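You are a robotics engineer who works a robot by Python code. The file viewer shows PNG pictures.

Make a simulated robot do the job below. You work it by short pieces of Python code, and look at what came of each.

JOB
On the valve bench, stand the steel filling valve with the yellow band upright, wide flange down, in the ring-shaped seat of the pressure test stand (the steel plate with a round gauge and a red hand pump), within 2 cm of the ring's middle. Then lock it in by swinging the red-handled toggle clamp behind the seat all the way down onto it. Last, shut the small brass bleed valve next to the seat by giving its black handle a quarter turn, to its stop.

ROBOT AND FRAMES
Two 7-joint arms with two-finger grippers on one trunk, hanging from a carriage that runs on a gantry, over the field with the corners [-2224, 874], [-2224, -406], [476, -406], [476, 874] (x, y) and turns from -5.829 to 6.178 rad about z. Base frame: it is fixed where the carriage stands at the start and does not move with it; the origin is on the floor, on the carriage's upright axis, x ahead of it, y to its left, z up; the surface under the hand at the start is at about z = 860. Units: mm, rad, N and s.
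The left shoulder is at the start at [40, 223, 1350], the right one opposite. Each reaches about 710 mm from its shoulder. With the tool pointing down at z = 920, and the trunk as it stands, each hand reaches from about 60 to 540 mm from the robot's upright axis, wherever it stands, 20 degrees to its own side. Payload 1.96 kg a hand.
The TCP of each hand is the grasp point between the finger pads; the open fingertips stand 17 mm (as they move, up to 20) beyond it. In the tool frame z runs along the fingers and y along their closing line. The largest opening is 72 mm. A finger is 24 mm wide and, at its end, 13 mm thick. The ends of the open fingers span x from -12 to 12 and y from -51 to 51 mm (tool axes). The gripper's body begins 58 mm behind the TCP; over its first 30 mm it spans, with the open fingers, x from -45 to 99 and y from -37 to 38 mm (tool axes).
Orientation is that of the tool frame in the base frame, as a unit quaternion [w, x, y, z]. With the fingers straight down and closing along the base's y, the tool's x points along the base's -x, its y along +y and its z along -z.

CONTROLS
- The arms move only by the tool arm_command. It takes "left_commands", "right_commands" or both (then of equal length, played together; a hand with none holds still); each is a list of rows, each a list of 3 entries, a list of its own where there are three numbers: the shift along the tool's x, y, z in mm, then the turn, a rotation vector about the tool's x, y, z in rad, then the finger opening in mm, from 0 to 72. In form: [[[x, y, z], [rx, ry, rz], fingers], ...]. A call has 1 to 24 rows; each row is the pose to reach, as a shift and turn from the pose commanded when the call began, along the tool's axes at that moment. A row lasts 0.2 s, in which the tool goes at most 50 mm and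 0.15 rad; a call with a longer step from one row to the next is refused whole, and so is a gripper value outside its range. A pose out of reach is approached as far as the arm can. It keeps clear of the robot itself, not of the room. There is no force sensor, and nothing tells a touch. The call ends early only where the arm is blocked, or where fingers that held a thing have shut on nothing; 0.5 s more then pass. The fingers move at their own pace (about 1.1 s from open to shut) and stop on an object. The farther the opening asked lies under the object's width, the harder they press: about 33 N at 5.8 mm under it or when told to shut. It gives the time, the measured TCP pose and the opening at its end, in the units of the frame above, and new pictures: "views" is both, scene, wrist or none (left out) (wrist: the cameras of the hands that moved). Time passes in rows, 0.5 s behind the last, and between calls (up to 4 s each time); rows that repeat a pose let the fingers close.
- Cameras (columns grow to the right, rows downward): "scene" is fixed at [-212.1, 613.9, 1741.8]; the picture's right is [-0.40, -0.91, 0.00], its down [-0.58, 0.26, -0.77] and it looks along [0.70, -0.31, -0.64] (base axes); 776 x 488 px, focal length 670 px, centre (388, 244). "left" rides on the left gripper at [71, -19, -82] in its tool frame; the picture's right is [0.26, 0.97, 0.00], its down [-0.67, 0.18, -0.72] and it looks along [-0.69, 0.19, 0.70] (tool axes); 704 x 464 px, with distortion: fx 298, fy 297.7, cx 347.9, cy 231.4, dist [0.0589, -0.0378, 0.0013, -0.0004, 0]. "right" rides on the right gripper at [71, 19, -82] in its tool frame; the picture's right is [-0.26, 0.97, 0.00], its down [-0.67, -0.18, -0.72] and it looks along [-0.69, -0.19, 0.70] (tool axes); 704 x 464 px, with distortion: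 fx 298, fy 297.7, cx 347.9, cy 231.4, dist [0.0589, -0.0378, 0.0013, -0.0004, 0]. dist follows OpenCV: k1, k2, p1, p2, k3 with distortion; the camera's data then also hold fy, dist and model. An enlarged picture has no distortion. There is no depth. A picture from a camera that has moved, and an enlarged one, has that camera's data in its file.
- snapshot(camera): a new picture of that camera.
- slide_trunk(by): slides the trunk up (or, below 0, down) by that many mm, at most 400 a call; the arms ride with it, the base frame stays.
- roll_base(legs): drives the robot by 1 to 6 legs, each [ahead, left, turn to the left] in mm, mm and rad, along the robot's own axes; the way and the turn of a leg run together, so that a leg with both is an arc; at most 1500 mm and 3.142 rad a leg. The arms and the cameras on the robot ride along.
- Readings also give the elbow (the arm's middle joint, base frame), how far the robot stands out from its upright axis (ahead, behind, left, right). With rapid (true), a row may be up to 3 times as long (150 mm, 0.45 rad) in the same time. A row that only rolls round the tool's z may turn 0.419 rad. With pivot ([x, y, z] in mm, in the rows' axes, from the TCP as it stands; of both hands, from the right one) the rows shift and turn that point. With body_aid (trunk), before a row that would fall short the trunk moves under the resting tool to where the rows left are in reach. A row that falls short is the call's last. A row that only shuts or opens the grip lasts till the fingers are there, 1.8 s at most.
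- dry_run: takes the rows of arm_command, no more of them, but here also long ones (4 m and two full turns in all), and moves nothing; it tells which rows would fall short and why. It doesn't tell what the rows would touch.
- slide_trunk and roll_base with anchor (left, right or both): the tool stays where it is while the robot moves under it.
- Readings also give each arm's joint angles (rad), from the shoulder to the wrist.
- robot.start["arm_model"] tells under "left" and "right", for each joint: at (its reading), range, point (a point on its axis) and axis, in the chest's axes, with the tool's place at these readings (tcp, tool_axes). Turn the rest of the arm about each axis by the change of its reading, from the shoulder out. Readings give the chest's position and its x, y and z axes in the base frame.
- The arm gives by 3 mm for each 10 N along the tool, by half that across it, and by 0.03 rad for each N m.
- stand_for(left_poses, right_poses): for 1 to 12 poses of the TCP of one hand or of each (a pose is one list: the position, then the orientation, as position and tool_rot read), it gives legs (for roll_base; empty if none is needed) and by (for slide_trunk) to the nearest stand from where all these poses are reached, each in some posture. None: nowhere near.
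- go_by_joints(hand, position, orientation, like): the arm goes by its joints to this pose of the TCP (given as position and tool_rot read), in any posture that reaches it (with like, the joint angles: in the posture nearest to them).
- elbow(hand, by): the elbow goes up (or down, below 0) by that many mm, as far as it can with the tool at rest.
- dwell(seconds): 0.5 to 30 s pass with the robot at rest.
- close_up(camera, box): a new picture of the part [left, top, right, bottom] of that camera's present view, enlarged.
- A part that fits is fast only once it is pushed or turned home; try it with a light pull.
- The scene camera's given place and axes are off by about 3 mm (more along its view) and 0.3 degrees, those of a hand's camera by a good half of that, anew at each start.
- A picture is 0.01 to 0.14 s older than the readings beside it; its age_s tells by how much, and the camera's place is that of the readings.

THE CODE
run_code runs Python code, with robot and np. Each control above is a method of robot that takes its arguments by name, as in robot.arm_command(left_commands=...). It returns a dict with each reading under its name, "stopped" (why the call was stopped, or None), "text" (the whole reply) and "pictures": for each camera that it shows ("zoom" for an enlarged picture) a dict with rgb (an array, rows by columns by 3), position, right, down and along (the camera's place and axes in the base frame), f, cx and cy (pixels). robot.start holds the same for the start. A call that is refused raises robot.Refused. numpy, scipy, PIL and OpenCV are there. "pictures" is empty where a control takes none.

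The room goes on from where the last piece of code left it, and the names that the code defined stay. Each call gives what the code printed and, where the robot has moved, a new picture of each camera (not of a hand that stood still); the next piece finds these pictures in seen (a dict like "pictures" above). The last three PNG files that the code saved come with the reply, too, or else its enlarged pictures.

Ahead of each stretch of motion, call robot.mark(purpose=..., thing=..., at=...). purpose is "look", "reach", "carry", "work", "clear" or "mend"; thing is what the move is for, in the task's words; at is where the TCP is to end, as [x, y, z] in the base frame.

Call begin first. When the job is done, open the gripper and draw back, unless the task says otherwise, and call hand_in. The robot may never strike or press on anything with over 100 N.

Request:
begin()

```text
The code runs in /workdir/runs/start0.
t: 0.0
left_position: [297.2, 396.3, 1430.7]
left_tool_rot: [-0.001, 0.0, 1.0, 0.0]
left_gripper_width: 72.1
left_joint angles: [2.96, 0.003, -0.925, 1.536, -1.077, -1.408, 0.155]
left_elbow: [104.9, 245.0, 1603.4]
right_position: [308.1, 50.1, 1368.1]
right_tool_rot: [0.0, 0.0, 1.0, 0.0]
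right_gripper_width: 71.9
right_joint angles: [2.765, -0.202, 1.056, 1.422, 0.834, -1.258, 0.243]
right_elbow: [149.0, -143.7, 1580.2]
trunk travel left (down, up): [-673.0, 167.0]
robot x, y, heading: [1.6, -0.5, -0.002]
stands out: [352.0, 94.0, 449.0, 283.0]
chest position: [0.4, -0.4, 1349.5]
chest axes: [[1.0, 0.0, 0.0], [0.0, 1.0, 0.0], [0.0, 0.0, 1.0]]
at 0 s; pictures: scene, right, left
```

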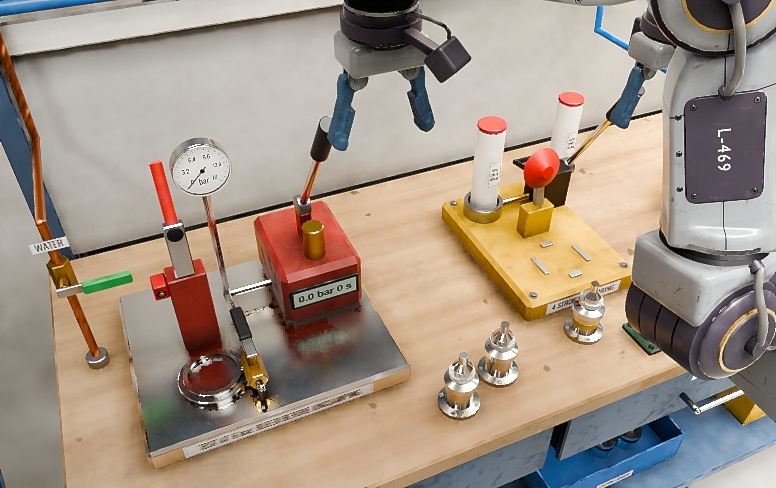

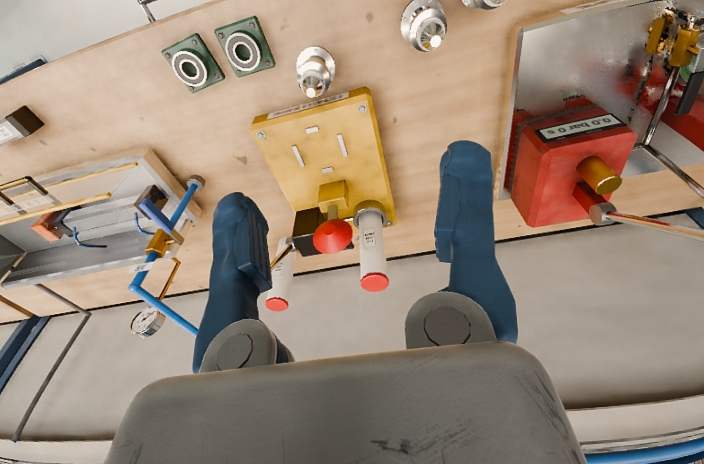

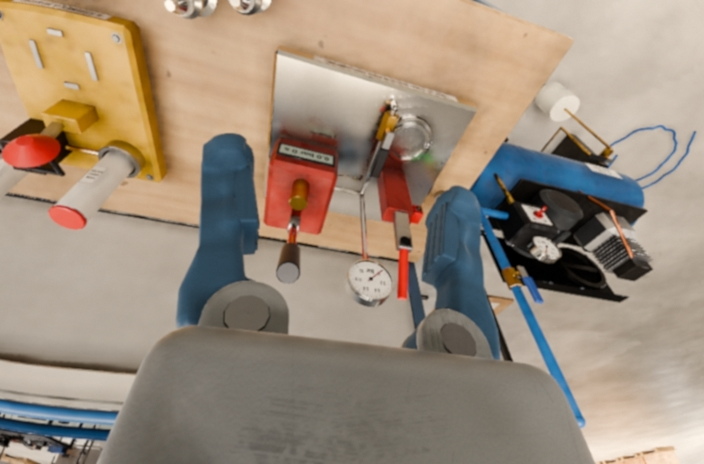

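```python
from PIL import Image
import json
print(robot.start.keys())
print(robot.start['text'])
print(robot.start['arm_model'])
for k,p in robot.start['pictures'].items():
    print(k,{a:b for a,b in p.items() if a!='rgb'})
def cu(cam,box,name):
    r=robot.close_up(camera=cam,box=box)
    p=r['pictures']['zoom']
    Image.fromarray(p['rgb']).save(name+'.png')
    print(name,p['rgb'].shape,{a:b for a,b in p.items() if a!='rgb'})
    return p
z1=cu('scene',[420,270,630,430],'z1')
z2=cu('scene',[150,280,310,430],'z2')
z3=cu('scene',[110,130,310,380],'z3')
```

```text
dict_keys(['stopped', 'text', 't', 'left_position', 'left_tool_rot', 'left_gripper_width', 'left_joint angles', 'left_elbow', 'right_position', 'right_tool_rot', 'right_gripper_width', 'right_joint angles', 'right_elbow', 'trunk travel left (down, up)', 'robot x, y, heading', 'stands out', 'chest position', 'chest axes', 'pictures', 'arm_model'])
t: 0.0
left_position: [297.2, 396.3, 1430.7]
left_tool_rot: [-0.001, 0.0, 1.0, 0.0]
left_gripper_width: 72.1
left_joint angles: [2.96, 0.003, -0.925, 1.536, -1.077, -1.408, 0.155]
left_elbow: [104.9, 245.0, 1603.4]
right_position: [308.1, 50.1, 1368.1]
right_tool_rot: [0.0, 0.0, 1.0, 0.0]
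right_gripper_width: 71.9
right_joint angles: [2.765, -0.202, 1.056, 1.422, 0.834, -1.258, 0.243]
right_elbow: [149.0, -143.7, 1580.2]
trunk travel left (down, up): [-673.0, 167.0]
robot x, y, heading: [1.6, -0.5, -0.002]
stands out: [352.0, 94.0, 449.0, 283.0]
chest position: [0.4, -0.4, 1349.5]
chest axes: [[1.0, 0.0, 0.0], [0.0, 1.0, 0.0], [0.0, 0.0, 1.0]]
{'left': {'at': [2.96008, 0.00297, -0.92433, 1.53572, -1.07722, -1.40848, 0.15516], 'range': [[-1.15192, 2.96706], [-0.40143, 2.56563], [-2.56563, 2.56563], [0.03491, 2.51327], [-1.46608, 1.46608], [-2.00713, 2.00713], [-3.00197, 3.00197]], 'point': [[40.0, 157.9, 0.0], [40.0, 222.7, 0.0], [54.1, 222.9, 76.9], [103.5, 245.6, 253.2], [229.9, 407.7, 265.0], [297.6, 397.1, 253.8], [297.6, 397.1, 198.8]], 'axis': [[0.0, -1.0, 0.0], [-0.9836, 0.0, 0.1805], [-0.1805, -0.003, -0.9836], [-0.7854, 0.6024, 0.1423], [0.1597, -0.025, 0.9869], [-0.1545, -0.988, 0.0], [0.0, 0.0, 1.0]], 'slides': [False, False, False, False, False, False, False], 'tcp': [297.6, 397.1, 80.8], 'tool_axes': [[-1.0, 0.0, 0.0], [0.0, 1.0, 0.0], [0.0, 0.0, -1.0]]}, 'right': {'at': [2.7646, -0.20333, 1.05645, 1.42297, 0.83462, -1.25768, 0.24278], 'range': [[-1.15192, 2.96706], [-0.40143, 2.56563], [-2.56563, 2.56563], [0.03491, 2.51327], [-1.46608, 1.46608], [-2.00713, 2.00713], [-3.00197, 3.00197]], 'point': [[40.0, -157.9, 0.0], [40.0, -222.7, 0.0], [68.2, -206.9, 71.2], [144.9, -146.4, 227.8], [243.2, 33.8, 212.0], [307.3, 49.7, 190.6], [307.3, 49.7, 135.6]], 'axis': [[0.0, -1.0, 0.0], [0.9298, 0.0, -0.3681], [0.3605, 0.2019, 0.9106], [-0.846, 0.4819, 0.2281], [-0.2987, -0.0741, -0.9515], [0.2408, -0.9706, 0.0], [0.0002, 0.0, -1.0]], 'slides': [False, False, False, False, False, False, False], 'tcp': [307.4, 49.7, 17.6], 'tool_axes': [[-1.0, -0.0004,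 -0.0002], [-0.0004, 1.0, 0.0], [0.0002, 0.0, -1.0]]}}
scene {'position': array([-212.1,  613.9, 1741.8]), 'right': array([-0.4045, -0.9146,  0.    ]), 'down': array([-0.5825,  0.2576, -0.7709]), 'along': array([ 0.705 , -0.3118, -0.637 ]), 'f': 670.4, 'cx': 388.0, 'cy': 244.0, 'age_s': 0.099}
right {'position': array([ 237.8,   70.3, 1449.2]), 'right': array([ 2.607e-01,  9.654e-01, -1.000e-04]), 'down': array([ 0.6744, -0.1821,  0.7155]), 'along': array([ 0.6907, -0.1866, -0.6986]), 'f': 298.0, 'cx': 347.9, 'cy': 231.4, 'fy': 297.7, 'dist': array([ 0.0589, -0.0378,  0.0013, -0.0004,  0.    ]), 'model': 'radial', 'age_s': 0.039}
left {'position': array([ 227.8,  378.1, 1512.7]), 'right': array([-0.2626,  0.9649, -0.0022]), 'down': array([0.6743, 0.1853, 0.7149]), 'along': array([ 0.6902,  0.1863, -0.6992]), 'f': 298.0, 'cx': 347.9, 'cy': 231.4, 'fy': 297.7, 'dist': array([ 0.0589, -0.0378,  0.0013, -0.0004,  0.    ]), 'model': 'radial', 'age_s': 0.036}
z1 (488, 776, 3) {'position': array([-212.1,  613.9, 1741.8]), 'right': array([-0.4045, -0.9146,  0.    ]), 'down': array([-0.5825,  0.2576, -0.7709]), 'along': array([ 0.705 , -0.3118, -0.637 ]), 'f': 2044.7, 'cx': -29.9, 'cy': -79.3, 'age_s': 0.099}
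z2 (488, 776, 3) {'position': array([-212.1,  613.9, 1741.8]), 'right': array([-0.4045, -0.9146,  0.    ]), 'down': array([-0.5825,  0.2576, -0.7709]), 'along': array([ 0.705 , -0.3118, -0.637 ]), 'f': 2181.0, 'cx': 902.0, 'cy': -117.1, 'age_s': 0.099}
z3 (488, 776, 3) {'position': array([-212.1,  613.9, 1741.8]), 'right': array([-0.4045, -0.9146,  0.    ]), 'down': array([-0.5825,  0.2576, -0.7709]), 'along': array([ 0.705 , -0.3118, -0.637 ]), 'f': 1308.6, 'cx': 735.5, 'cy': 222.5, 'age_s': 0.099}
at 0 s; pictures: z1.png, z2.png, z3.png
```

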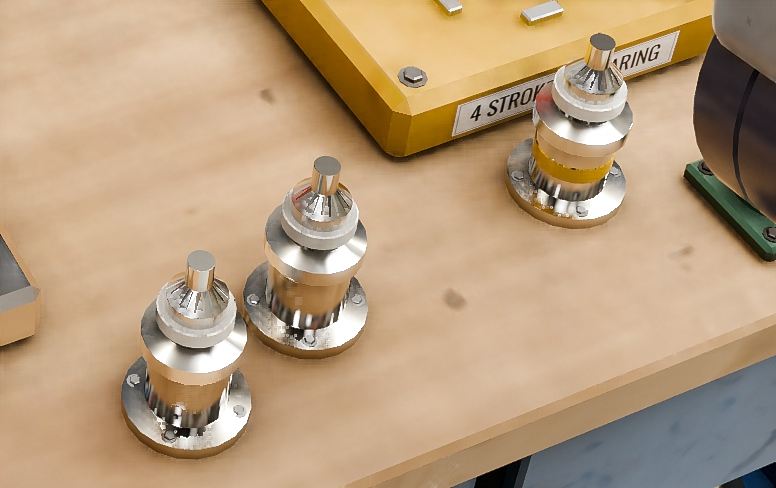

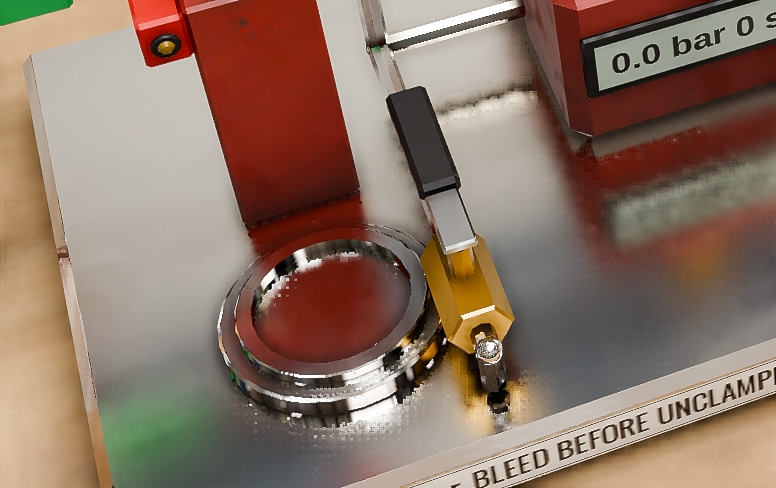

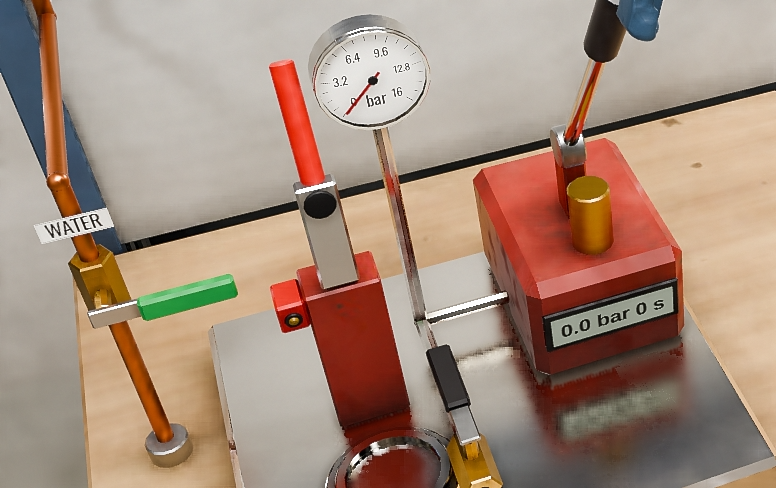

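```python
z4=cu('scene',[540,270,640,355],'z4')
z5=cu('left',[350,80,450,180],'z5')
z6=cu('left',[330,150,470,320],'z6')
```

```text
z4 (488, 776, 3) {'position': array([-212.1,  613.9, 1741.8]), 'right': array([-0.4045, -0.9146,  0.    ]), 'down': array([-0.5825,  0.2576, -0.7709]), 'along': array([ 0.705 , -0.3118, -0.637 ]), 'f': 3848.8, 'cx': -771.7, 'cy': -149.3, 'age_s': 0.099}
z5 (461, 704, 3) {'position': array([ 227.8,  378.1, 1512.7]), 'right': array([-0.2626,  0.9649, -0.0022]), 'down': array([0.6743, 0.1853, 0.7149]), 'along': array([ 0.6902,  0.1863, -0.6992]), 'f': 1389.0, 'cx': 110.7, 'cy': 699.0, 'age_s': 0.036}
z6 (461, 704, 3) {'position': array([ 227.8,  378.1, 1512.7]), 'right': array([-0.2626,  0.9649, -0.0022]), 'down': array([0.6743, 0.1853, 0.7149]), 'along': array([ 0.6902,  0.1863, -0.6992]), 'f': 810.6, 'cx': 211.5, 'cy': 220.9, 'age_s': 0.036}
at 0 s; pictures: z4.png, z5.png, z6.png
```

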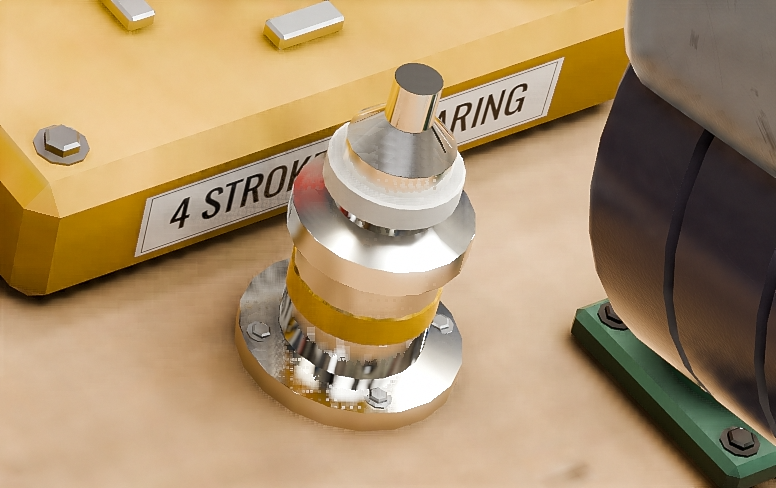

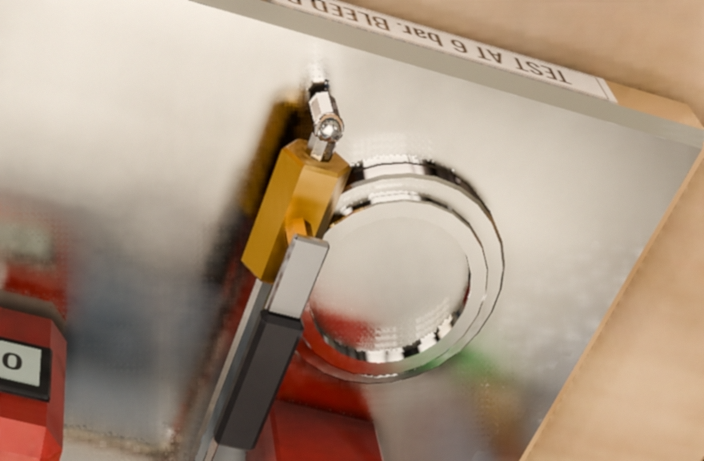

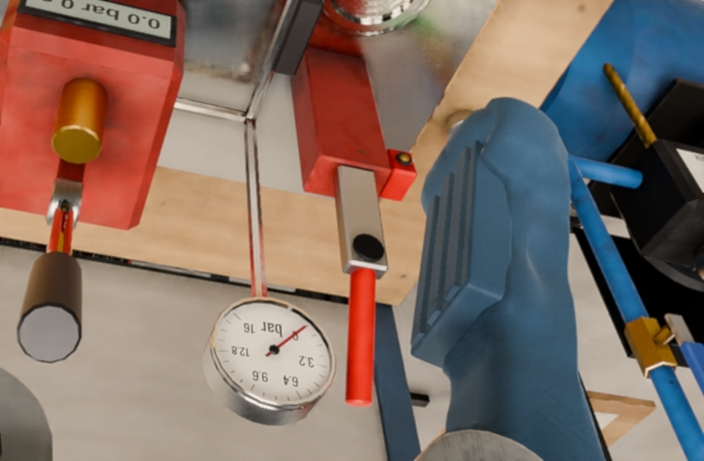

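```python
z7=cu('right',[270,30,370,115],'z7')
z8=cu('right',[590,0,704,130],'z8')
z9=cu('scene',[160,360,400,480],'z9')
```

```text
z7 (461, 704, 3) {'position': array([ 237.8,   70.3, 1449.2]), 'right': array([ 2.607e-01,  9.654e-01, -1.000e-04]), 'down': array([ 0.6744, -0.1821,  0.7155]), 'along': array([ 0.6907, -0.1866, -0.6986]), 'f': 1653.5, 'cx': 504.7, 'cy': 1101.0, 'age_s': 0.039}
z8 (461, 704, 3) {'position': array([ 237.8,   70.3, 1449.2]), 'right': array([ 2.607e-01,  9.654e-01, -1.000e-04]), 'down': array([ 0.6744, -0.1821,  0.7155]), 'along': array([ 0.6907, -0.1866, -0.6986]), 'f': 893.1, 'cx': -474.9, 'cy': 759.4, 'age_s': 0.039}
z9 (488, 776, 3) {'position': array([-212.1,  613.9, 1741.8]), 'right': array([-0.4045, -0.9146,  0.    ]), 'down': array([-0.5825,  0.2576, -0.7709]), 'along': array([ 0.705 , -0.3118, -0.637 ]), 'f': 2167.6, 'cx': 737.2, 'cy': -300.9, 'age_s': 0.099}
at 0 s; pictures: z7.png, z8.png, z9.png
```

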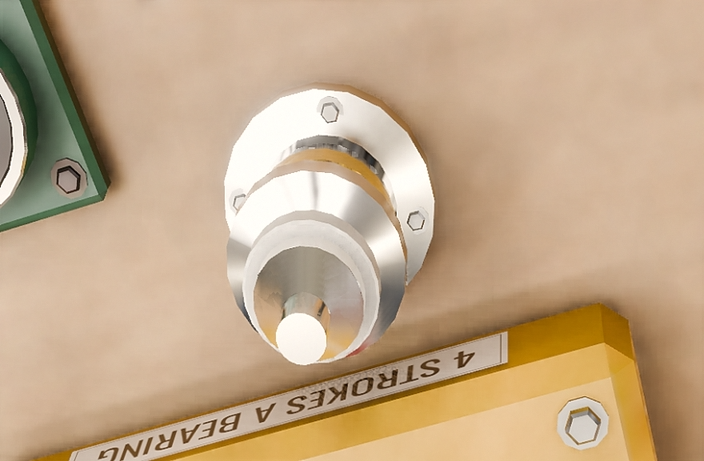

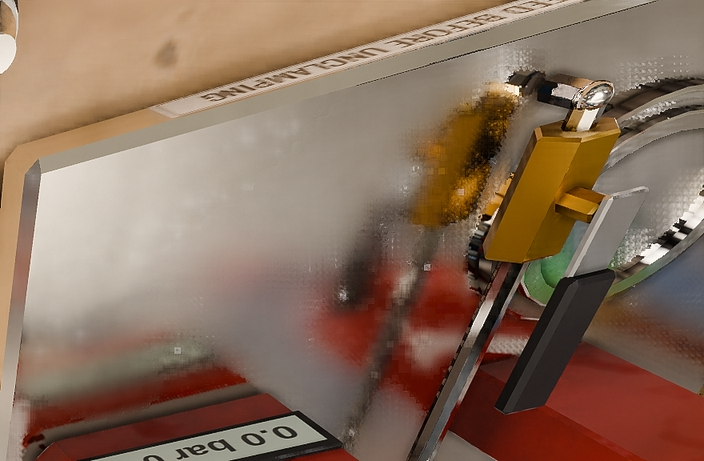

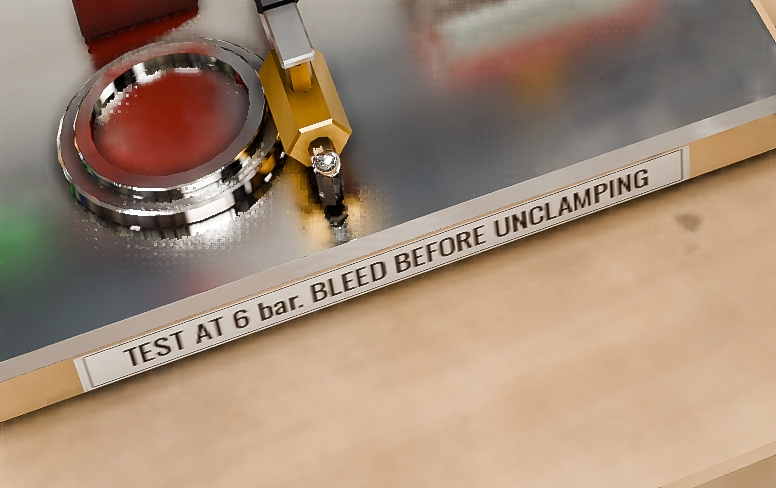

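```python
import cv2
from scipy.spatial.transform import Rotation as Rot
np.set_printoptions(precision=1,suppress=True)
def ray(p,u,v):
    fx=p['f'];fy=p.get('fy',fx)
    if 'dist' in p:
        K=np.array([[fx,0,p['cx']],[0,fy,p['cy']],[0,0,1]])
        x,y=cv2.undistortPoints(np.array([[[u,v]]],float),K,np.array(p['dist'],float))[0,0]
    else:
        x=(u-p['cx'])/fx;y=(v-p['cy'])/fy
    d=np.array(p['along'])+x*np.array(p['right'])+y*np.array(p['down'])
    return np.array(p['position'],float),d/np.linalg.norm(d)
def tri(*obs):
    A=np.zeros((3,3));b=np.zeros(3);rs=[]
    for p,u,v in obs:
        o,d=ray(p,u,v);M=np.eye(3)-np.outer(d,d);A+=M;b+=M@o;rs.append((o,M))
    X=np.linalg.solve(A,b)
    return X,[round(float(np.linalg.norm(M@(X-o))),1) for o,M in rs]
def onz(p,u,v,z):
    o,d=ray(p,u,v);return o+d*(z-o[2])/d[2]
def proj(p,X):
    X=np.atleast_2d(np.array(X,float))-np.array(p['position'])
    x=X@np.array(p['right']);y=X@np.array(p['down']);z=X@np.array(p['along'])
    x=x/z;y=y/z
    if 'dist' in p:
        k1,k2,p1,p2,k3=p['dist'];r2=x*x+y*y;c=1+k1*r2+k2*r2**2+k3*r2**3
        x,y=x*c+2*p1*x*y+p2*(r2+2*x*x),y*c+p1*(r2+2*y*y)+2*p2*x*y
    return np.stack([p['cx']+p['f']*x,p['cy']+p.get('fy',p['f'])*y],1)
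S0=robot.start['pictures']
print('valve top',tri((z4,419,79),(z7,301,338)))
print('bolt yellow',tri((z4,62,139),(z7,581,424)))
print('green bolt',tri((z4,617,312),(z7,67,180)))
print('flange bolt front',tri((z4,378,394),(z7,330,112)))
print('flange bolt left',tri((z4,259,328),(z7,416,220)))
print('bleed ball',tri((z2,488,349),(z5,328,128),(z8,594,95)))
print('bleed handle end L',tri((z2,388,95),(z5,253,450),(z8,545,404)))
print('bleed handle end R',tri((z2,423,87),(z5,218,443),(z8,506,414)))
print('bleed lever front L',tri((z2,445,250),(z5,328,243),(z8,649,189)))
print('bleed lever front R',tri((z2,475,241),(z5,297,236),(z8,613,196)))
print('clamp tip',tri((z3,282,65),(z6,359,401)))
print('clamp pad',tri((z3,320,205),(z6,368,247)))
print('gauge c',tri((z3,373,80),(z6,274,349)))
print('lamp',tri((z3,294,320),(z6,403,158)))
print('pump knob top',tri((z3,588,189),(z6,76,144)))
print('seat',tri((z2,331,301),(z5,388,283)))
```

```text
valve top (array([395. , -30.5, 982.3]), [0.5, 0.5])
bolt yellow (array([465.1,  34.5, 921.4]), [0.3, 0.3])
green bolt (array([ 364.8, -106. ,  882. ]), [0.3, 0.3])
flange bolt front (array([369.1, -20.9, 878.6]), [0.3, 0.3])
flange bolt left (array([405.5,  -4.3, 878.9]), [0.1, 0.1])
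bleed ball (array([445.4, 529.8, 937.5]), [1.7, 2.1, 0.8])
bleed handle end L (array([577.1, 538.4, 984.2]), [1.5, 2.6, 1.4])
bleed handle end R (array([578. , 521.6, 983.1]), [0.8, 2.5, 1.8])
bleed lever front L (array([475.7, 536.9, 977.9]), [1.2, 2.7, 1.8])
bleed lever front R (array([475.5, 523.1, 977.8]), [1.1, 2.1, 1.2])
clamp tip (array([ 643.7,  589.5, 1230.9]), [1.8, 1.8])
clamp pad (array([ 596.8,  589.4, 1137.2]), [1.6, 1.6])
gauge c (array([ 634.9,  530.2, 1207.6]), [1.9, 1.9])
lamp (array([ 589. ,  629. , 1042.2]), [2.2, 2.2])
pump knob top (array([ 606.4,  382.9, 1080.8]), [1.0, 1.0])
seat (array([509.6, 587.9, 927.8]), [3.4, 3.4])
at 0 s; pictures: none, as the robot has not moved
```

```python
from scipy.optimize import least_squares
def fitcirc(obs,x0,fix=None):
    # obs: list of (p,[(u,v)...]); horizontal circle
    def res(q):
        full=list(q) if fix is None else [fix[0],fix[1],q[0],q[1]]
        r=[]
        for p,pts in obs:
            for u,v in pts:
                X=onz(p,u,v,full[2]);r.append(np.hypot(X[0]-full[0],X[1]-full[1])-full[3])
        return r
    s=least_squares(res,x0);return s.x,np.round(s.fun,1)
ax=(395,-30.5)
print('flange top',fitcirc([(z4,[(238,315),(260,370),(310,402),(370,413),(420,402),(455,370),(462,345),(260,272)])],[875,35],ax))
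print('flange bottom',fitcirc([(z4,[(250,380),(300,417),(360,430),(410,423),(445,400)])],[862,35],ax))
print('body bottom',fitcirc([(z4,[(281,325),(300,357),(350,378),(400,372),(422,350)])],[875,25],ax))
print('band bottom',fitcirc([(z4,[(287,290),(310,323),(360,345),(405,340),(431,322)])],[895,25],ax))
print('band top',fitcirc([(z4,[(293,262),(315,294),(365,317),(410,314),(440,296)])],[905,25],ax))
print('collar bottom',fitcirc([(z4,[(291,235),(320,274),(380,295),(430,290),(461,271)])],[920,28],ax))
print('collar top',fitcirc([(z4,[(291,200),(320,246),(380,271),(430,270),(465,250),(476,220)])],[930,28],ax))
print('white bottom',fitcirc([(z4,[(325,180),(350,213),(400,230),(440,222),(460,203)])],[945,20],ax))
print('white top',fitcirc([(z4,[(328,155),(350,190),(400,209),(440,203),(465,175)])],[952,20],ax))
print('stem top',fitcirc([(z4,[(394,78),(419,63),(443,80),(419,96)])],[982,7],ax))
print('stem bottom',fitcirc([(z4,[(385,116),(395,128),(410,133),(430,125)])],[965,7],ax))
# seat: top inner edge, top outer edge
print('seat inner top',fitcirc([(z2,[(251,315),(265,275),(300,250),(350,241),(395,255),(411,290),(395,330),(350,358),(300,360),(265,345)]),(z5,[(470,280),(455,240),(420,219),(380,217),(345,228),(455,325),(420,353),(380,362),(340,352)])],[508,588,925,38]))
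print('seat outer top',fitcirc([(z2,[(236,315),(250,272),(295,240),(350,229),(400,241),(425,290),(410,335),(360,370),(300,374),(255,353)]),(z5,[(486,280),(470,235),(430,205),(380,200),(345,211),(470,333),(425,368),(380,377)])],[508,588,925,45]))
# plate corners
print('plate', tri((S0['scene'],408,366),(S0['left'],277,53),(S0['right'],523,28)))
print('plate2', tri((S0['scene'],150,453),(S0['left'],476,110)))
print('col base L',tri((z2,243,223),(z6,364,56)))
print('col base R',tri((z2,358,190),(z6,305,49)))
print('col top L',tri((z3,305,297),(z6,391,170)))
print('col top R',tri((z3,380,278),(z6,319,157)))
print('arm base L',tri((z3,322,287),(z6,373,171)))
print('arm base R',tri((z3,357,279),(z6,339,166)))
print('arm top L',tri((z3,298,194),(z6,386,268)))
print('arm top R',tri((z3,335,185),(z6,348,262)))
za=cu('scene',[140,150,230,310],'za')
zb=cu('scene',[140,245,220,305],'zb')
zc=cu('left',[375,195,430,260],'zc')
```

```text
flange top (array([876.1,  33.4]), array([ 0. ,  1. ,  0.6, -0.3, -1.1, -0.8,  0.3,  0.4]))
flange bottom (array([867.9,  33.1]), array([ 0.7,  0.4, -0.5, -0.6, -0. ]))
body bottom (array([878.2,  21.5]), array([-0.4,  0.4, -0.1, -0.1,  0.3]))
band bottom (array([893.7,  22.1]), array([-0.1, -0. ,  0.3, -0.4,  0.2]))
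band top (array([906.1,  22.7]), array([-0.2, -0.1,  0.3, -0.3,  0.3]))
collar bottom (array([919.3,  26.3]), array([-0.6,  0.5, -0.1, -0.3,  0.5]))
collar top (array([929.6,  26.9]), array([-0.1,  0.2, -0. , -0.1, -0.2,  0.2]))
white bottom (array([940.9,  20.1]), array([-1. , -0.1,  0.4,  0.1,  0.6]))
white top (array([948.8,  19.7]), array([-0.4,  0.1,  0.2, -0.2,  0.3]))
stem top (array([982. ,   7.1]), array([-0.5, -0. ,  0.3,  0.2]))
stem bottom (array([966.9,   6.6]), array([-0.3, -0.1,  0.2,  0.2]))
seat inner top (array([511.3, 588.2, 929.1,  37.3]), array([ 1.7,  2.9,  1.9, -0.2, -0.7, -2. , -1.4, -1. , -1.2,  0.7, -1.2,
       -0.5,  0.4,  1.9,  3.8, -1.1, -1.4, -1.6, -1.1]))
seat outer top (array([512.5, 588.1, 928.1,  45.1]), array([ 0.8,  2.7,  1.3, -0.4, -0.9, -3.1, -0.9,  0.2, -1.3, -1.1, -1. ,
       -1.3,  0.5,  2.5,  3.4,  0.3, -0.3, -1.5]))
plate (array([419.2, 298.1, 904.2]), [1.4, 1.0, 1.6])
plate2 (array([418.7, 700.2, 907.6]), [3.5, 3.5])
col base L (array([590.2, 616.5, 911.6]), [4.5, 4.5])
col base R (array([593.2, 560.9, 911.8]), [0.5, 0.5])
col top L (array([ 589.3,  616.4, 1060.4]), [2.9, 2.9])
col top R (array([ 591.9,  559.6, 1058.2]), [1.8, 1.8])
arm base L (array([ 591.7,  602.4, 1063.4]), [3.2, 3.2])
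arm base R (array([ 594.6,  576.3, 1060.8]), [2.1, 2.1])
arm top L (array([ 600.8,  602.4, 1149.4]), [1.1, 1.1])
arm top R (array([ 603. ,  575.7, 1147.9]), [0.9, 0.9])
za (488, 776, 3) {'position': array([-212.1,  613.9, 1741.8]), 'right': array([-0.4, -0.9,  0. ]), 'down': array([-0.6,  0.3, -0.8]), 'along': array([ 0.7, -0.3, -0.6]), 'f': 2044.7, 'cx': 1007.2, 'cy': 286.7, 'age_s': 0.099}
zb (488, 776, 3) {'position': array([-212.1,  613.9, 1741.8]), 'right': array([-0.4, -0.9,  0. ]), 'down': array([-0.6,  0.3, -0.8]), 'along': array([ 0.7, -0.3, -0.6]), 'f': 5452.5, 'cx': 2079.7, 'cy': -8.1, 'age_s': 0.099}
zc (461, 704, 3) {'position': array([ 227.8,  378.1, 1512.7]), 'right': array([-0.3,  1. , -0. ]), 'down': array([0.7, 0.2, 0.7]), 'along': array([ 0.7,  0.2, -0.7]), 'f': 2113.0, 'cx': -34.1, 'cy': 257.9, 'age_s': 0.036}
at 0 s; pictures: za.png, zb.png, zc.png
```

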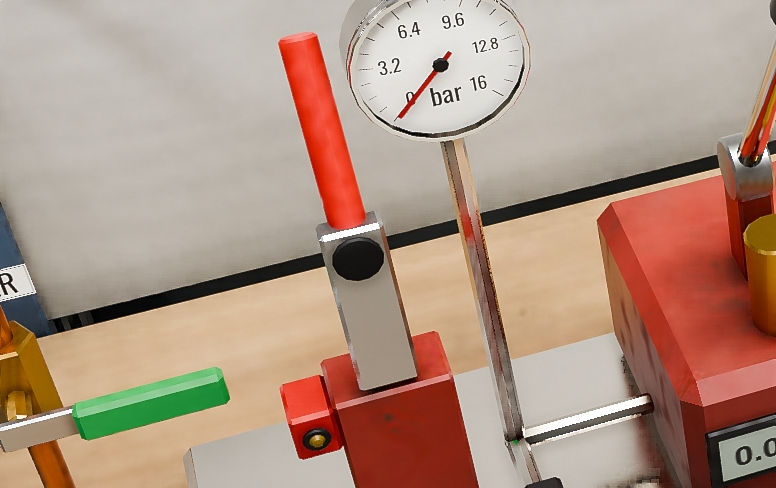

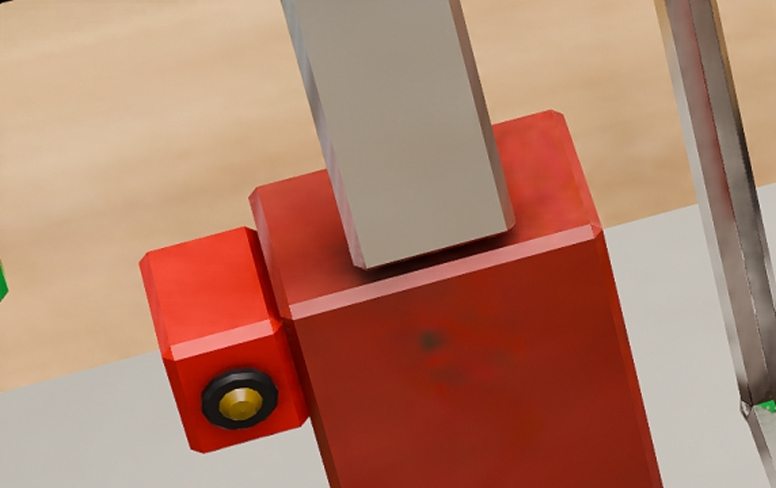

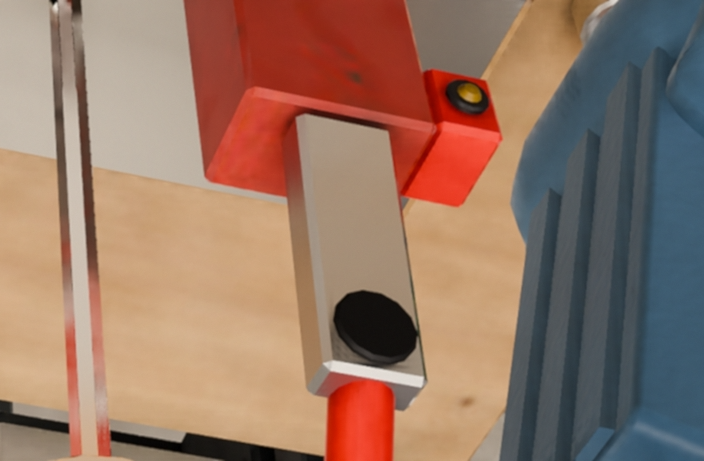

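```python
zd=cu('scene',[300,0,500,170],'zd')
ze=cu('scene',[0,0,260,380],'ze')
zf=cu('right',[480,90,704,260],'zf')
print('pump handle top',tri((S0['scene'],327,123),(z6,49,333)))
print('water base',onz(S0['scene'],97,355,875))
print('bench front',onz(S0['scene'],410,476,866),onz(S0['scene'],680,365,866))
print('bench back',onz(S0['scene'],100,253,866),onz(S0['scene'],450,165,866))
print('other valves',onz(z1,200,259,982),onz(z1,327,164,982))
```

```text
zd (488, 776, 3) {'position': array([-212.1,  613.9, 1741.8]), 'right': array([-0.4, -0.9,  0. ]), 'down': array([-0.6,  0.3, -0.8]), 'along': array([ 0.7, -0.3, -0.6]), 'f': 1924.4, 'cx': 353.6, 'cy': 700.4, 'age_s': 0.099}
ze (488, 776, 3) {'position': array([-212.1,  613.9, 1741.8]), 'right': array([-0.4, -0.9,  0. ]), 'down': array([-0.6,  0.3, -0.8]), 'along': array([ 0.7, -0.3, -0.6]), 'f': 860.9, 'cx': 498.3, 'cy': 313.3, 'age_s': 0.099}
zf (461, 704, 3) {'position': array([ 237.8,   70.3, 1449.2]), 'right': array([ 0.3,  1. , -0. ]), 'down': array([ 0.7, -0.2,  0.7]), 'along': array([ 0.7, -0.2, -0.7]), 'f': 798.4, 'cx': -304.9, 'cy': 385.0, 'age_s': 0.039}
pump handle top (array([ 491.2,  384.5, 1326.1]), [2.0, 2.0])
water base [676.8 758.8 875. ]
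bench front [262.9 369.1 866. ] [ 266. -135.  866.]
bench back [966.2 728.3 866. ] [968.5 -70.4 866. ]
other valves [347.5 244.2 982. ] [377.1 154.3 982. ]
at 0 s; pictures: zd.png, ze.png, zf.png
```

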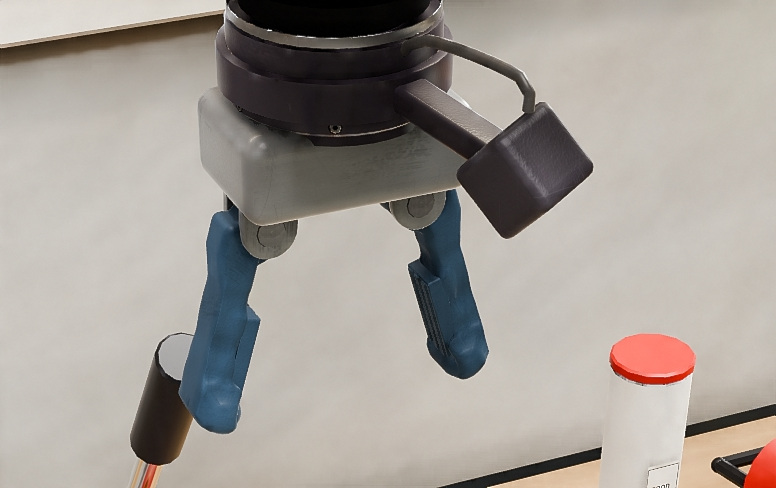

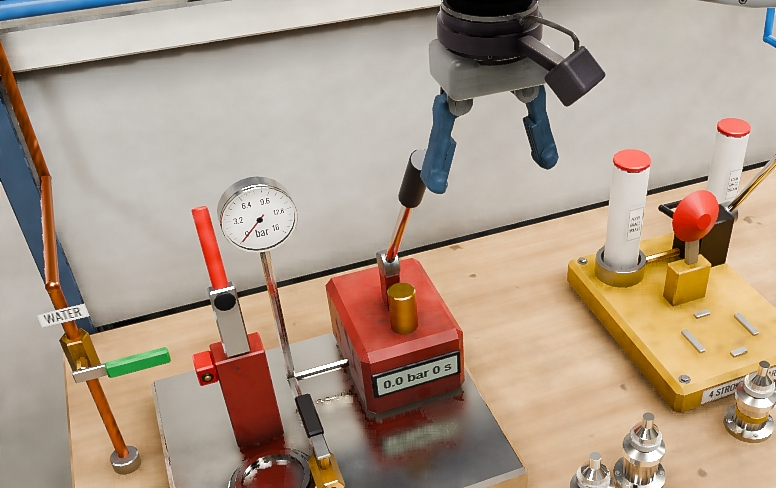

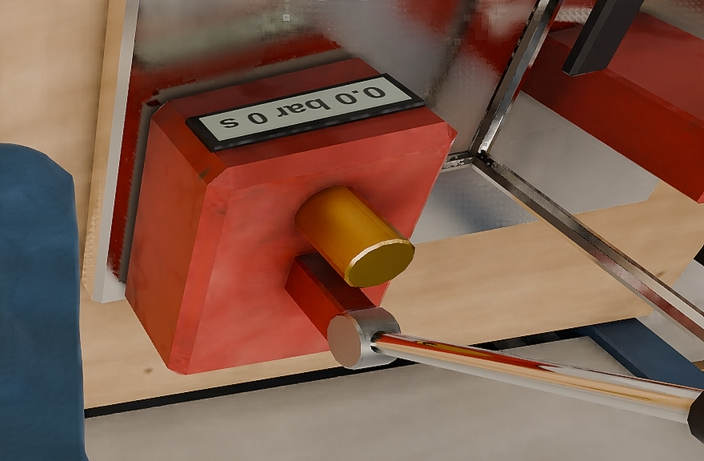

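```python
def onx(p,u,v,x):
    o,d=ray(p,u,v);return o+d*(x-o[0])/d[0]
def ony(p,u,v,y):
    o,d=ray(p,u,v);return o+d*(y-o[1])/d[1]
L0=np.array(robot.start['left_position'])
for n,(u,v),x in [('knuckleL',(269,239),285),('knuckleR',(422,207),285),('padR top front',(422,260),286),('padR top back',(409,265),308),('padR bottom front',(447,341),286),('padR bottom back',(427,334),308),('padL top',(259,320),286),('tipL',(215,432),292),('tipR',(465,378),292),('box fl',(254,224),268),('box fr',(459,189),268),('cam lo',(507,238),228),('cam r',(593,165),205)]:
    print(n,onx(zd,u,v,x)-L0)
print('knL',tri((zd,269,239),(S0['left'],457,339))[0]-L0)
print('knR',tri((zd,422,207),(S0['left'],246,313))[0]-L0)
print('pump pivot',tri((z3,568,147),(z6,65,203),(zf,366,338)))
print('pump grip low',tri((zd,156,452),(zf,700,412)))
print('pipe corner',tri((za,515,439),(z6,249,116),(zf,477,158)))
print('pump corner top L',tri((z3,540,297),(zf,452,130)))
zg=cu('scene',[320,55,450,160],'zg')
zh=cu('right',[400,130,530,350],'zh')
zi=cu('right',[180,180,310,380],'zi')
```

```text
knuckleL [-12.2  25.5  50.5]
knuckleR [-12.2 -25.3  51.1]
padR top front [-11.2 -26.2  32.7]
padR top back [ 10.8 -32.3  19.5]
padR bottom front [-11.2 -36.    1.9]
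padR bottom back [ 10.8 -39.5  -7.4]
padL top [-11.2  29.2  23.7]
tipL [ -5.2  43.3 -16.2]
tipR [ -5.2 -46.3 -17.5]
box fl [-29.2  36.5  64.9]
box fr [-29.2 -29.1  63.4]
cam lo [-69.2 -24.2  66.5]
cam r [-92.2 -36.3  95.3]
knL [-10.   24.7  49.8]
knR [-16.2 -23.2  53.7]
pump pivot (array([ 663. ,  382.1, 1085.2]), [0.5, 2.1, 1.6])
pump grip low (array([ 552.9,  380.4, 1243.3]), [1.6, 1.6])
pipe corner (array([662.3, 529.3, 938.2]), [2.8, 4.7, 2.3])
pump corner top L (array([ 577.6,  441.5, 1010. ]), [1.9, 1.9])
zg (488, 776, 3) {'position': array([-212.1,  613.9, 1741.8]), 'right': array([-0.4, -0.9,  0. ]), 'down': array([-0.6,  0.3, -0.8]), 'along': array([ 0.7, -0.3, -0.6]), 'f': 3115.7, 'cx': 401.9, 'cy': 878.4, 'age_s': 0.099}
zh (461, 704, 3) {'position': array([ 237.8,   70.3, 1449.2]), 'right': array([ 0.3,  1. , -0. ]), 'down': array([ 0.7, -0.2,  0.7]), 'along': array([ 0.7, -0.2, -0.7]), 'f': 628.8, 'cx': 108.3, 'cy': 212.9, 'age_s': 0.039}
zi (461, 704, 3) {'position': array([ 237.8,   70.3, 1449.2]), 'right': array([ 0.3,  1. , -0. ]), 'down': array([ 0.7, -0.2,  0.7]), 'along': array([ 0.7, -0.2, -0.7]), 'f': 693.5, 'cx': 587.7, 'cy': 119.5, 'age_s': 0.039}
at 0 s; pictures: zg.png, zh.png, zi.png
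```

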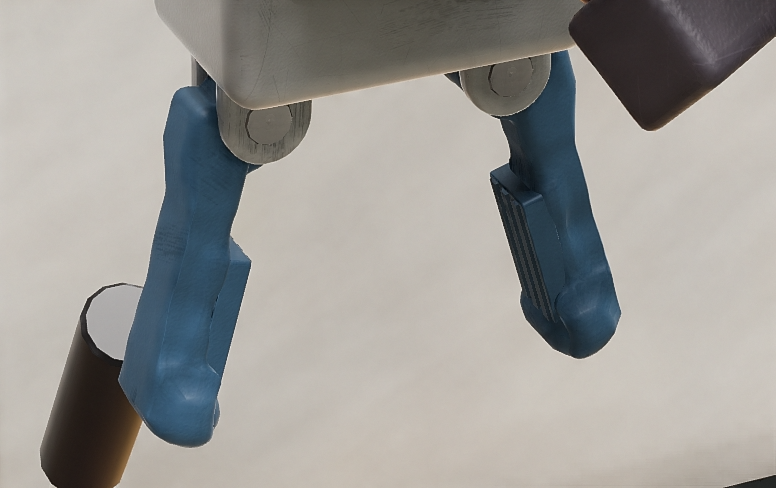

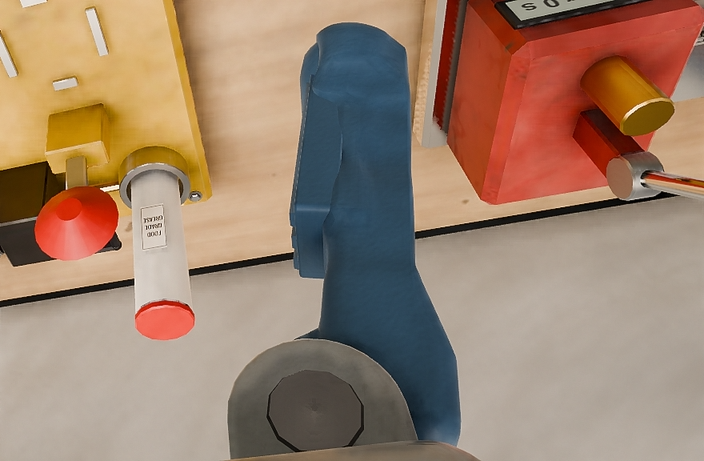

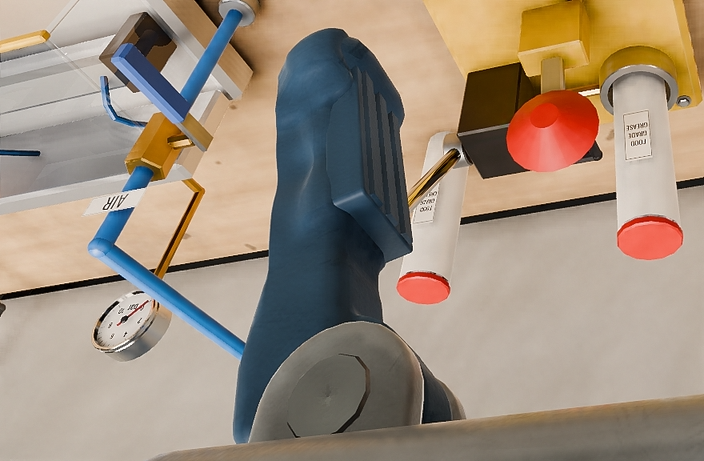

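```python
from scipy.spatial.transform import Slerp
AM=robot.start['arm_model']
def q2R(q): return Rot.from_quat([q[1],q[2],q[3],q[0]]).as_matrix()
def R2q(R):
    q=Rot.from_matrix(R).as_quat();return [float(q[3]),float(q[0]),float(q[1]),float(q[2])]
def Rx(a): return Rot.from_rotvec([np.radians(a),0,0]).as_matrix()
def Ry(a): return Rot.from_rotvec([0,np.radians(a),0]).as_matrix()
def Rz(a): return Rot.from_rotvec([0,0,np.radians(a)]).as_matrix()
RD=np.diag([-1.,1,-1])
def rod(a,t):
    K=np.array([[0,-a[2],a[1]],[a[2],0,-a[0]],[-a[1],a[0],0]]);return np.eye(3)+np.sin(t)*K+(1-np.cos(t))*K@K
def fk(h,q):
    m=AM[h];R=np.eye(3);t=np.zeros(3);P=[];A=[]
    for i in range(7):
        p=np.array(m['point'][i]);a=np.array(m['axis'][i]);a=a/np.linalg.norm(a)
        P.append(R@p+t);A.append(R@a)
        Ri=rod(a,q[i]-m['at'][i]);t=R@(p-Ri@p)+t;R=R@Ri
    return R@np.array(m['tcp'])+t,R@np.array(m['tool_axes']).T,np.array(P),np.array(A)
def ik(h,q,p,R,it=30):
    q=np.array(q,float);rg=np.array(AM[h]['range'])
    for k in range(it):
        x,Rc,P,A=fk(h,q)
        e=np.r_[(p-x)/200,Rot.from_matrix(R@Rc.T).as_rotvec()]
        if np.linalg.norm(e)<1e-3:break
        J=np.vstack([np.cross(A,x-P).T/200,A.T]);W=np.ones(7)
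        for _ in range(3):
            Jw=J*W;dq=W*(Jw.T@np.linalg.solve(Jw@Jw.T+1e-3*np.eye(6),e))
            bad=((q+dq<rg[:,0])|(q+dq>rg[:,1]))&(W>0)
            if not bad.any():break
            W[bad]=0
        q=np.clip(q+dq*min(1,0.3/max(1e-9,abs(dq).max())),rg[:,0],rg[:,1])
    return q,np.linalg.norm(e),P
ST=robot.start
def pose(h): return np.array(ST[h+'_position'],float),q2R(ST[h+'_tool_rot'])
def rows_from(p0,R0,path):
    return [[(R0.T@(np.array(p)-p0)).tolist(),Rot.from_matrix(R0.T@R).as_rotvec().tolist(),float(g)] for p,R,g in path]
from scipy.interpolate import PchipInterpolator,CubicSpline
def smooth(way,n=None,v=40,w=0.12):
    # way: [(p,R,g)...] including the start; eased spline through them
    P=np.array([a[0] for a in way],float);Rs=Rot.from_matrix(np.array([a[1] for a in way]));G=[a[2] for a in way]
    d=[max(np.linalg.norm(P[i+1]-P[i])/v,(Rs[i].inv()*Rs[i+1]).magnitude()/w,1e-3) for i in range(len(P)-1)]
    s=np.r_[0,np.cumsum(d)]
    if n is None:n=int(np.ceil(s[-1]))+2
    vel=np.minimum(1,np.minimum(np.arange(1,n+1),np.arange(n,0,-1))/2.5);u=np.clip(np.cumsum(vel)/vel.sum()*s[-1],0,s[-1])
    f=PchipInterpolator(s,P);sl=Slerp(s,Rs)
    return [(f(x),sl(x).as_matrix(),float(np.interp(x,s,G))) for x in u]
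p0,R0=pose('right')
path=smooth([(p0,R0,72),([395,-30.5,1030],RD,72),([395,-30.5,932],RD,72)])
r=robot.dry_run(right_commands=rows_from(p0,R0,path));print(r)
q=AM['right']['at']
for p,R,g in path:
    q,e,P=ik('right',q,p-[0,0,1350],R);print(p,np.round(q,2).tolist(),round(e,3),P[3]+[0,0,1350])
print('water bend',onx(S0['scene'],40,221,677),'green tip',onx(S0['scene'],131,276,640))
```

```text
{'stopped': None, 'text': 'every row is in reach', 'every row is in reach': '', 'pictures': {}}
[ 314.4   44.3 1354.8] [2.73, -0.19, 1.05, 1.45, 0.83, -1.21, 0.24] 0.0 [ 153.1 -150.8 1575.3]
[ 326.4   33.1 1328.1] [2.66, -0.15, 1.04, 1.52, 0.82, -1.11, 0.24] 0.0 [ 169.2 -159.7 1569.2]
[ 340.4   20.1 1294.3] [2.58, -0.12, 1.0, 1.58, 0.8, -0.99, 0.24] 0.0 [ 188.2 -167.8 1559.1]
[ 353.1    8.4 1260.2] [2.5, -0.1, 0.96, 1.62, 0.78, -0.89, 0.23] 0.0 [ 205.9 -172.9 1546.8]
[ 364.3   -2.  1225.7] [2.42, -0.1, 0.91, 1.64, 0.75, -0.8, 0.22] 0.0 [ 222.5 -175.5 1532.1]
[ 374.   -11.  1190.9] [2.34, -0.1, 0.86, 1.64, 0.72, -0.71, 0.2] 0.0 [ 238.1 -175.9 1515.2]
[ 382.   -18.4 1155.9] [2.25, -0.11, 0.8, 1.63, 0.69, -0.63, 0.18] 0.0 [ 252.3 -174.5 1496. ]
[ 388.2  -24.2 1120.5] [2.16, -0.12, 0.75, 1.6, 0.66, -0.56, 0.17] 0.0 [ 265.  -171.6 1474.5]
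[ 392.4  -28.1 1085. ] [2.06, -0.15, 0.7, 1.55, 0.63, -0.5, 0.15] 0.0 [ 275.6 -167.3 1450.6]
[ 394.7  -30.2 1049.3] [1.95, -0.17, 0.65, 1.49, 0.6, -0.45, 0.13] 0.0 [ 283.8 -161.8 1424.7]
[ 395.   -30.5 1013.3] [1.85, -0.2, 0.6, 1.41, 0.58, -0.4, 0.12] 0.0 [ 289.  -155.2 1396.5]
[395.  -30.5 976.6] [1.73, -0.23, 0.55, 1.31, 0.55, -0.38, 0.1] 0.0 [ 290.9 -148.2 1365.6]
[395.  -30.5 946.9] [1.62, -0.26, 0.51, 1.21, 0.53, -0.37, 0.08] 0.0 [ 289.3 -142.5 1338.9]
[395.  -30.5 932. ] [1.57, -0.27, 0.48, 1.15, 0.52, -0.37, 0.07] 0.0 [ 287.3 -139.6 1324.8]
water bend [ 677.   760.5 1161.2] green tip [ 640.   666.2 1051.9]
at 0 s; pictures: scene
```

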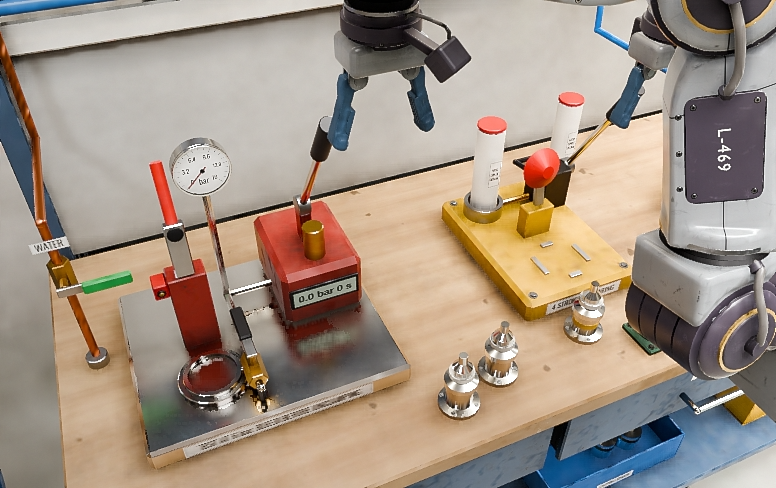

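```python
import itertools,time
def segd(a,b,c,d,n=12):
    s=np.linspace(0,1,n)[:,None];A=a+(b-a)*s;B=c+(d-c)*s
    return np.linalg.norm(A[:,None]-B[None],axis=2).min()
lev=(np.array([663,382,1085.]),np.array([491,384,1326.]))
piv=np.array([603,591,1047.]);g0=np.array([639,591,1218.])
def clamp_pose(th,beta,gam=0):
    return piv+Ry(-th)@(g0-piv),Ry(beta-90)@Rx(-gam)@Rz(-90)@RD
bp=np.array([484,530,990.])
def run(h,q,way,B):
    Rb=Rz(B[2]);ob=np.array([B[0],B[1],B[3]]);rg=np.array(AM[h]['range'])
    x,R,_,_=fk(h,q);pa=smooth([(ob+Rb@x,Rb@R,0)]+[(p,R,0) for p,R in way],v=60,w=0.25)
    worst=0;mar=9;cl=1e9;out=[]
    for p,R,_ in pa:
        q,e,P=ik(h,q,Rb.T@(p-ob),Rb.T@R,it=10);Pw=P@Rb.T+ob
        worst=max(worst,e);m=np.minimum(q-rg[:,0],rg[:,1]-q);mar=min(mar,m[1:].min())
        cl=min(cl,segd(Pw[1],Pw[3],*lev),segd(Pw[3],Pw[5],*lev),segd(Pw[5],p,*lev));out.append((p,q,Pw[3]))
        if e>0.02:break
    return worst,mar,cl,out
qc,_,_=ik('right',q,np.array([290,-80,1100-1350.]),Rz(30)@RD)
wr=[([510,588,1060],Rz(50)@RD),([510,588,978],Rz(50)@RD),([510,588,1070],Rz(50)@RD),([400,450,1090],Rz(10)@RD),([550,530,1030],RD)]+[(bp+Rz(-a)@[68,0,0],Rz(-a)@RD) for a in (0,45,90)]
wl=[(g0+[5,0,60],clamp_pose(0,98,10)[1])]+[clamp_pose(t,98-t*70/96,10) for t in (0,24,48,72,96)]
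t0=time.time()
for B in itertools.product([150,200,250],[500,570,640],[0,-20],[1350]):
    a=run('right',qc,wr,B);b=run('left',AM['left']['at'],wl,B)
    print(B,'R %.3f %.2f %.0f'%a[:3],'L %.3f %.2f %.0f'%b[:3])
print(time.time()-t0)
```

```text
(150, 500, 0, 1350) R 0.044 0.00 66 L 0.346 0.15 208
(150, 500, -20, 1350) R 0.069 0.00 8 L 0.366 0.16 209
(150, 570, 0, 1350) R 0.001 0.00 22 L 0.341 0.14 208
(150, 570, -20, 1350) R 0.021 0.00 42 L 0.252 0.12 194
(150, 640, 0, 1350) R 0.001 0.03 34 L 0.079 0.05 240
(150, 640, -20, 1350) R 0.023 0.00 103 L 0.305 0.18 209
(200, 500, 0, 1350) R 0.001 0.00 8 L 0.196 0.06 208
(200, 500, -20, 1350) R 0.085 0.00 8 L 0.362 0.09 209
(200, 570, 0, 1350) R 0.030 0.01 45 L 0.099 0.01 215
(200, 570, -20, 1350) R 0.021 0.00 34 L 0.319 0.03 193
(200, 640, 0, 1350) R 0.237 0.05 79 L 0.349 0.01 208
(200, 640, -20, 1350) R 0.001 0.00 55 L 0.343 0.00 209
(250, 500, 0, 1350) R 0.001 0.00 2 L 0.326 0.02 203
(250, 500, -20, 1350) R 0.040 0.00 12 L 0.340 0.05 209
(250, 570, 0, 1350) R 0.272 0.00 73 L 0.213 0.03 202
(250, 570, -20, 1350) R 0.023 0.00 33 L 0.293 0.01 209
(250, 640, 0, 1350) R 0.255 0.05 130 L 0.324 0.01 209
(250, 640, -20, 1350) R 0.081 0.00 72 L 0.377 0.00 209
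0.5283596515655518
at 0 s; pictures: none, as the robot has not moved
```

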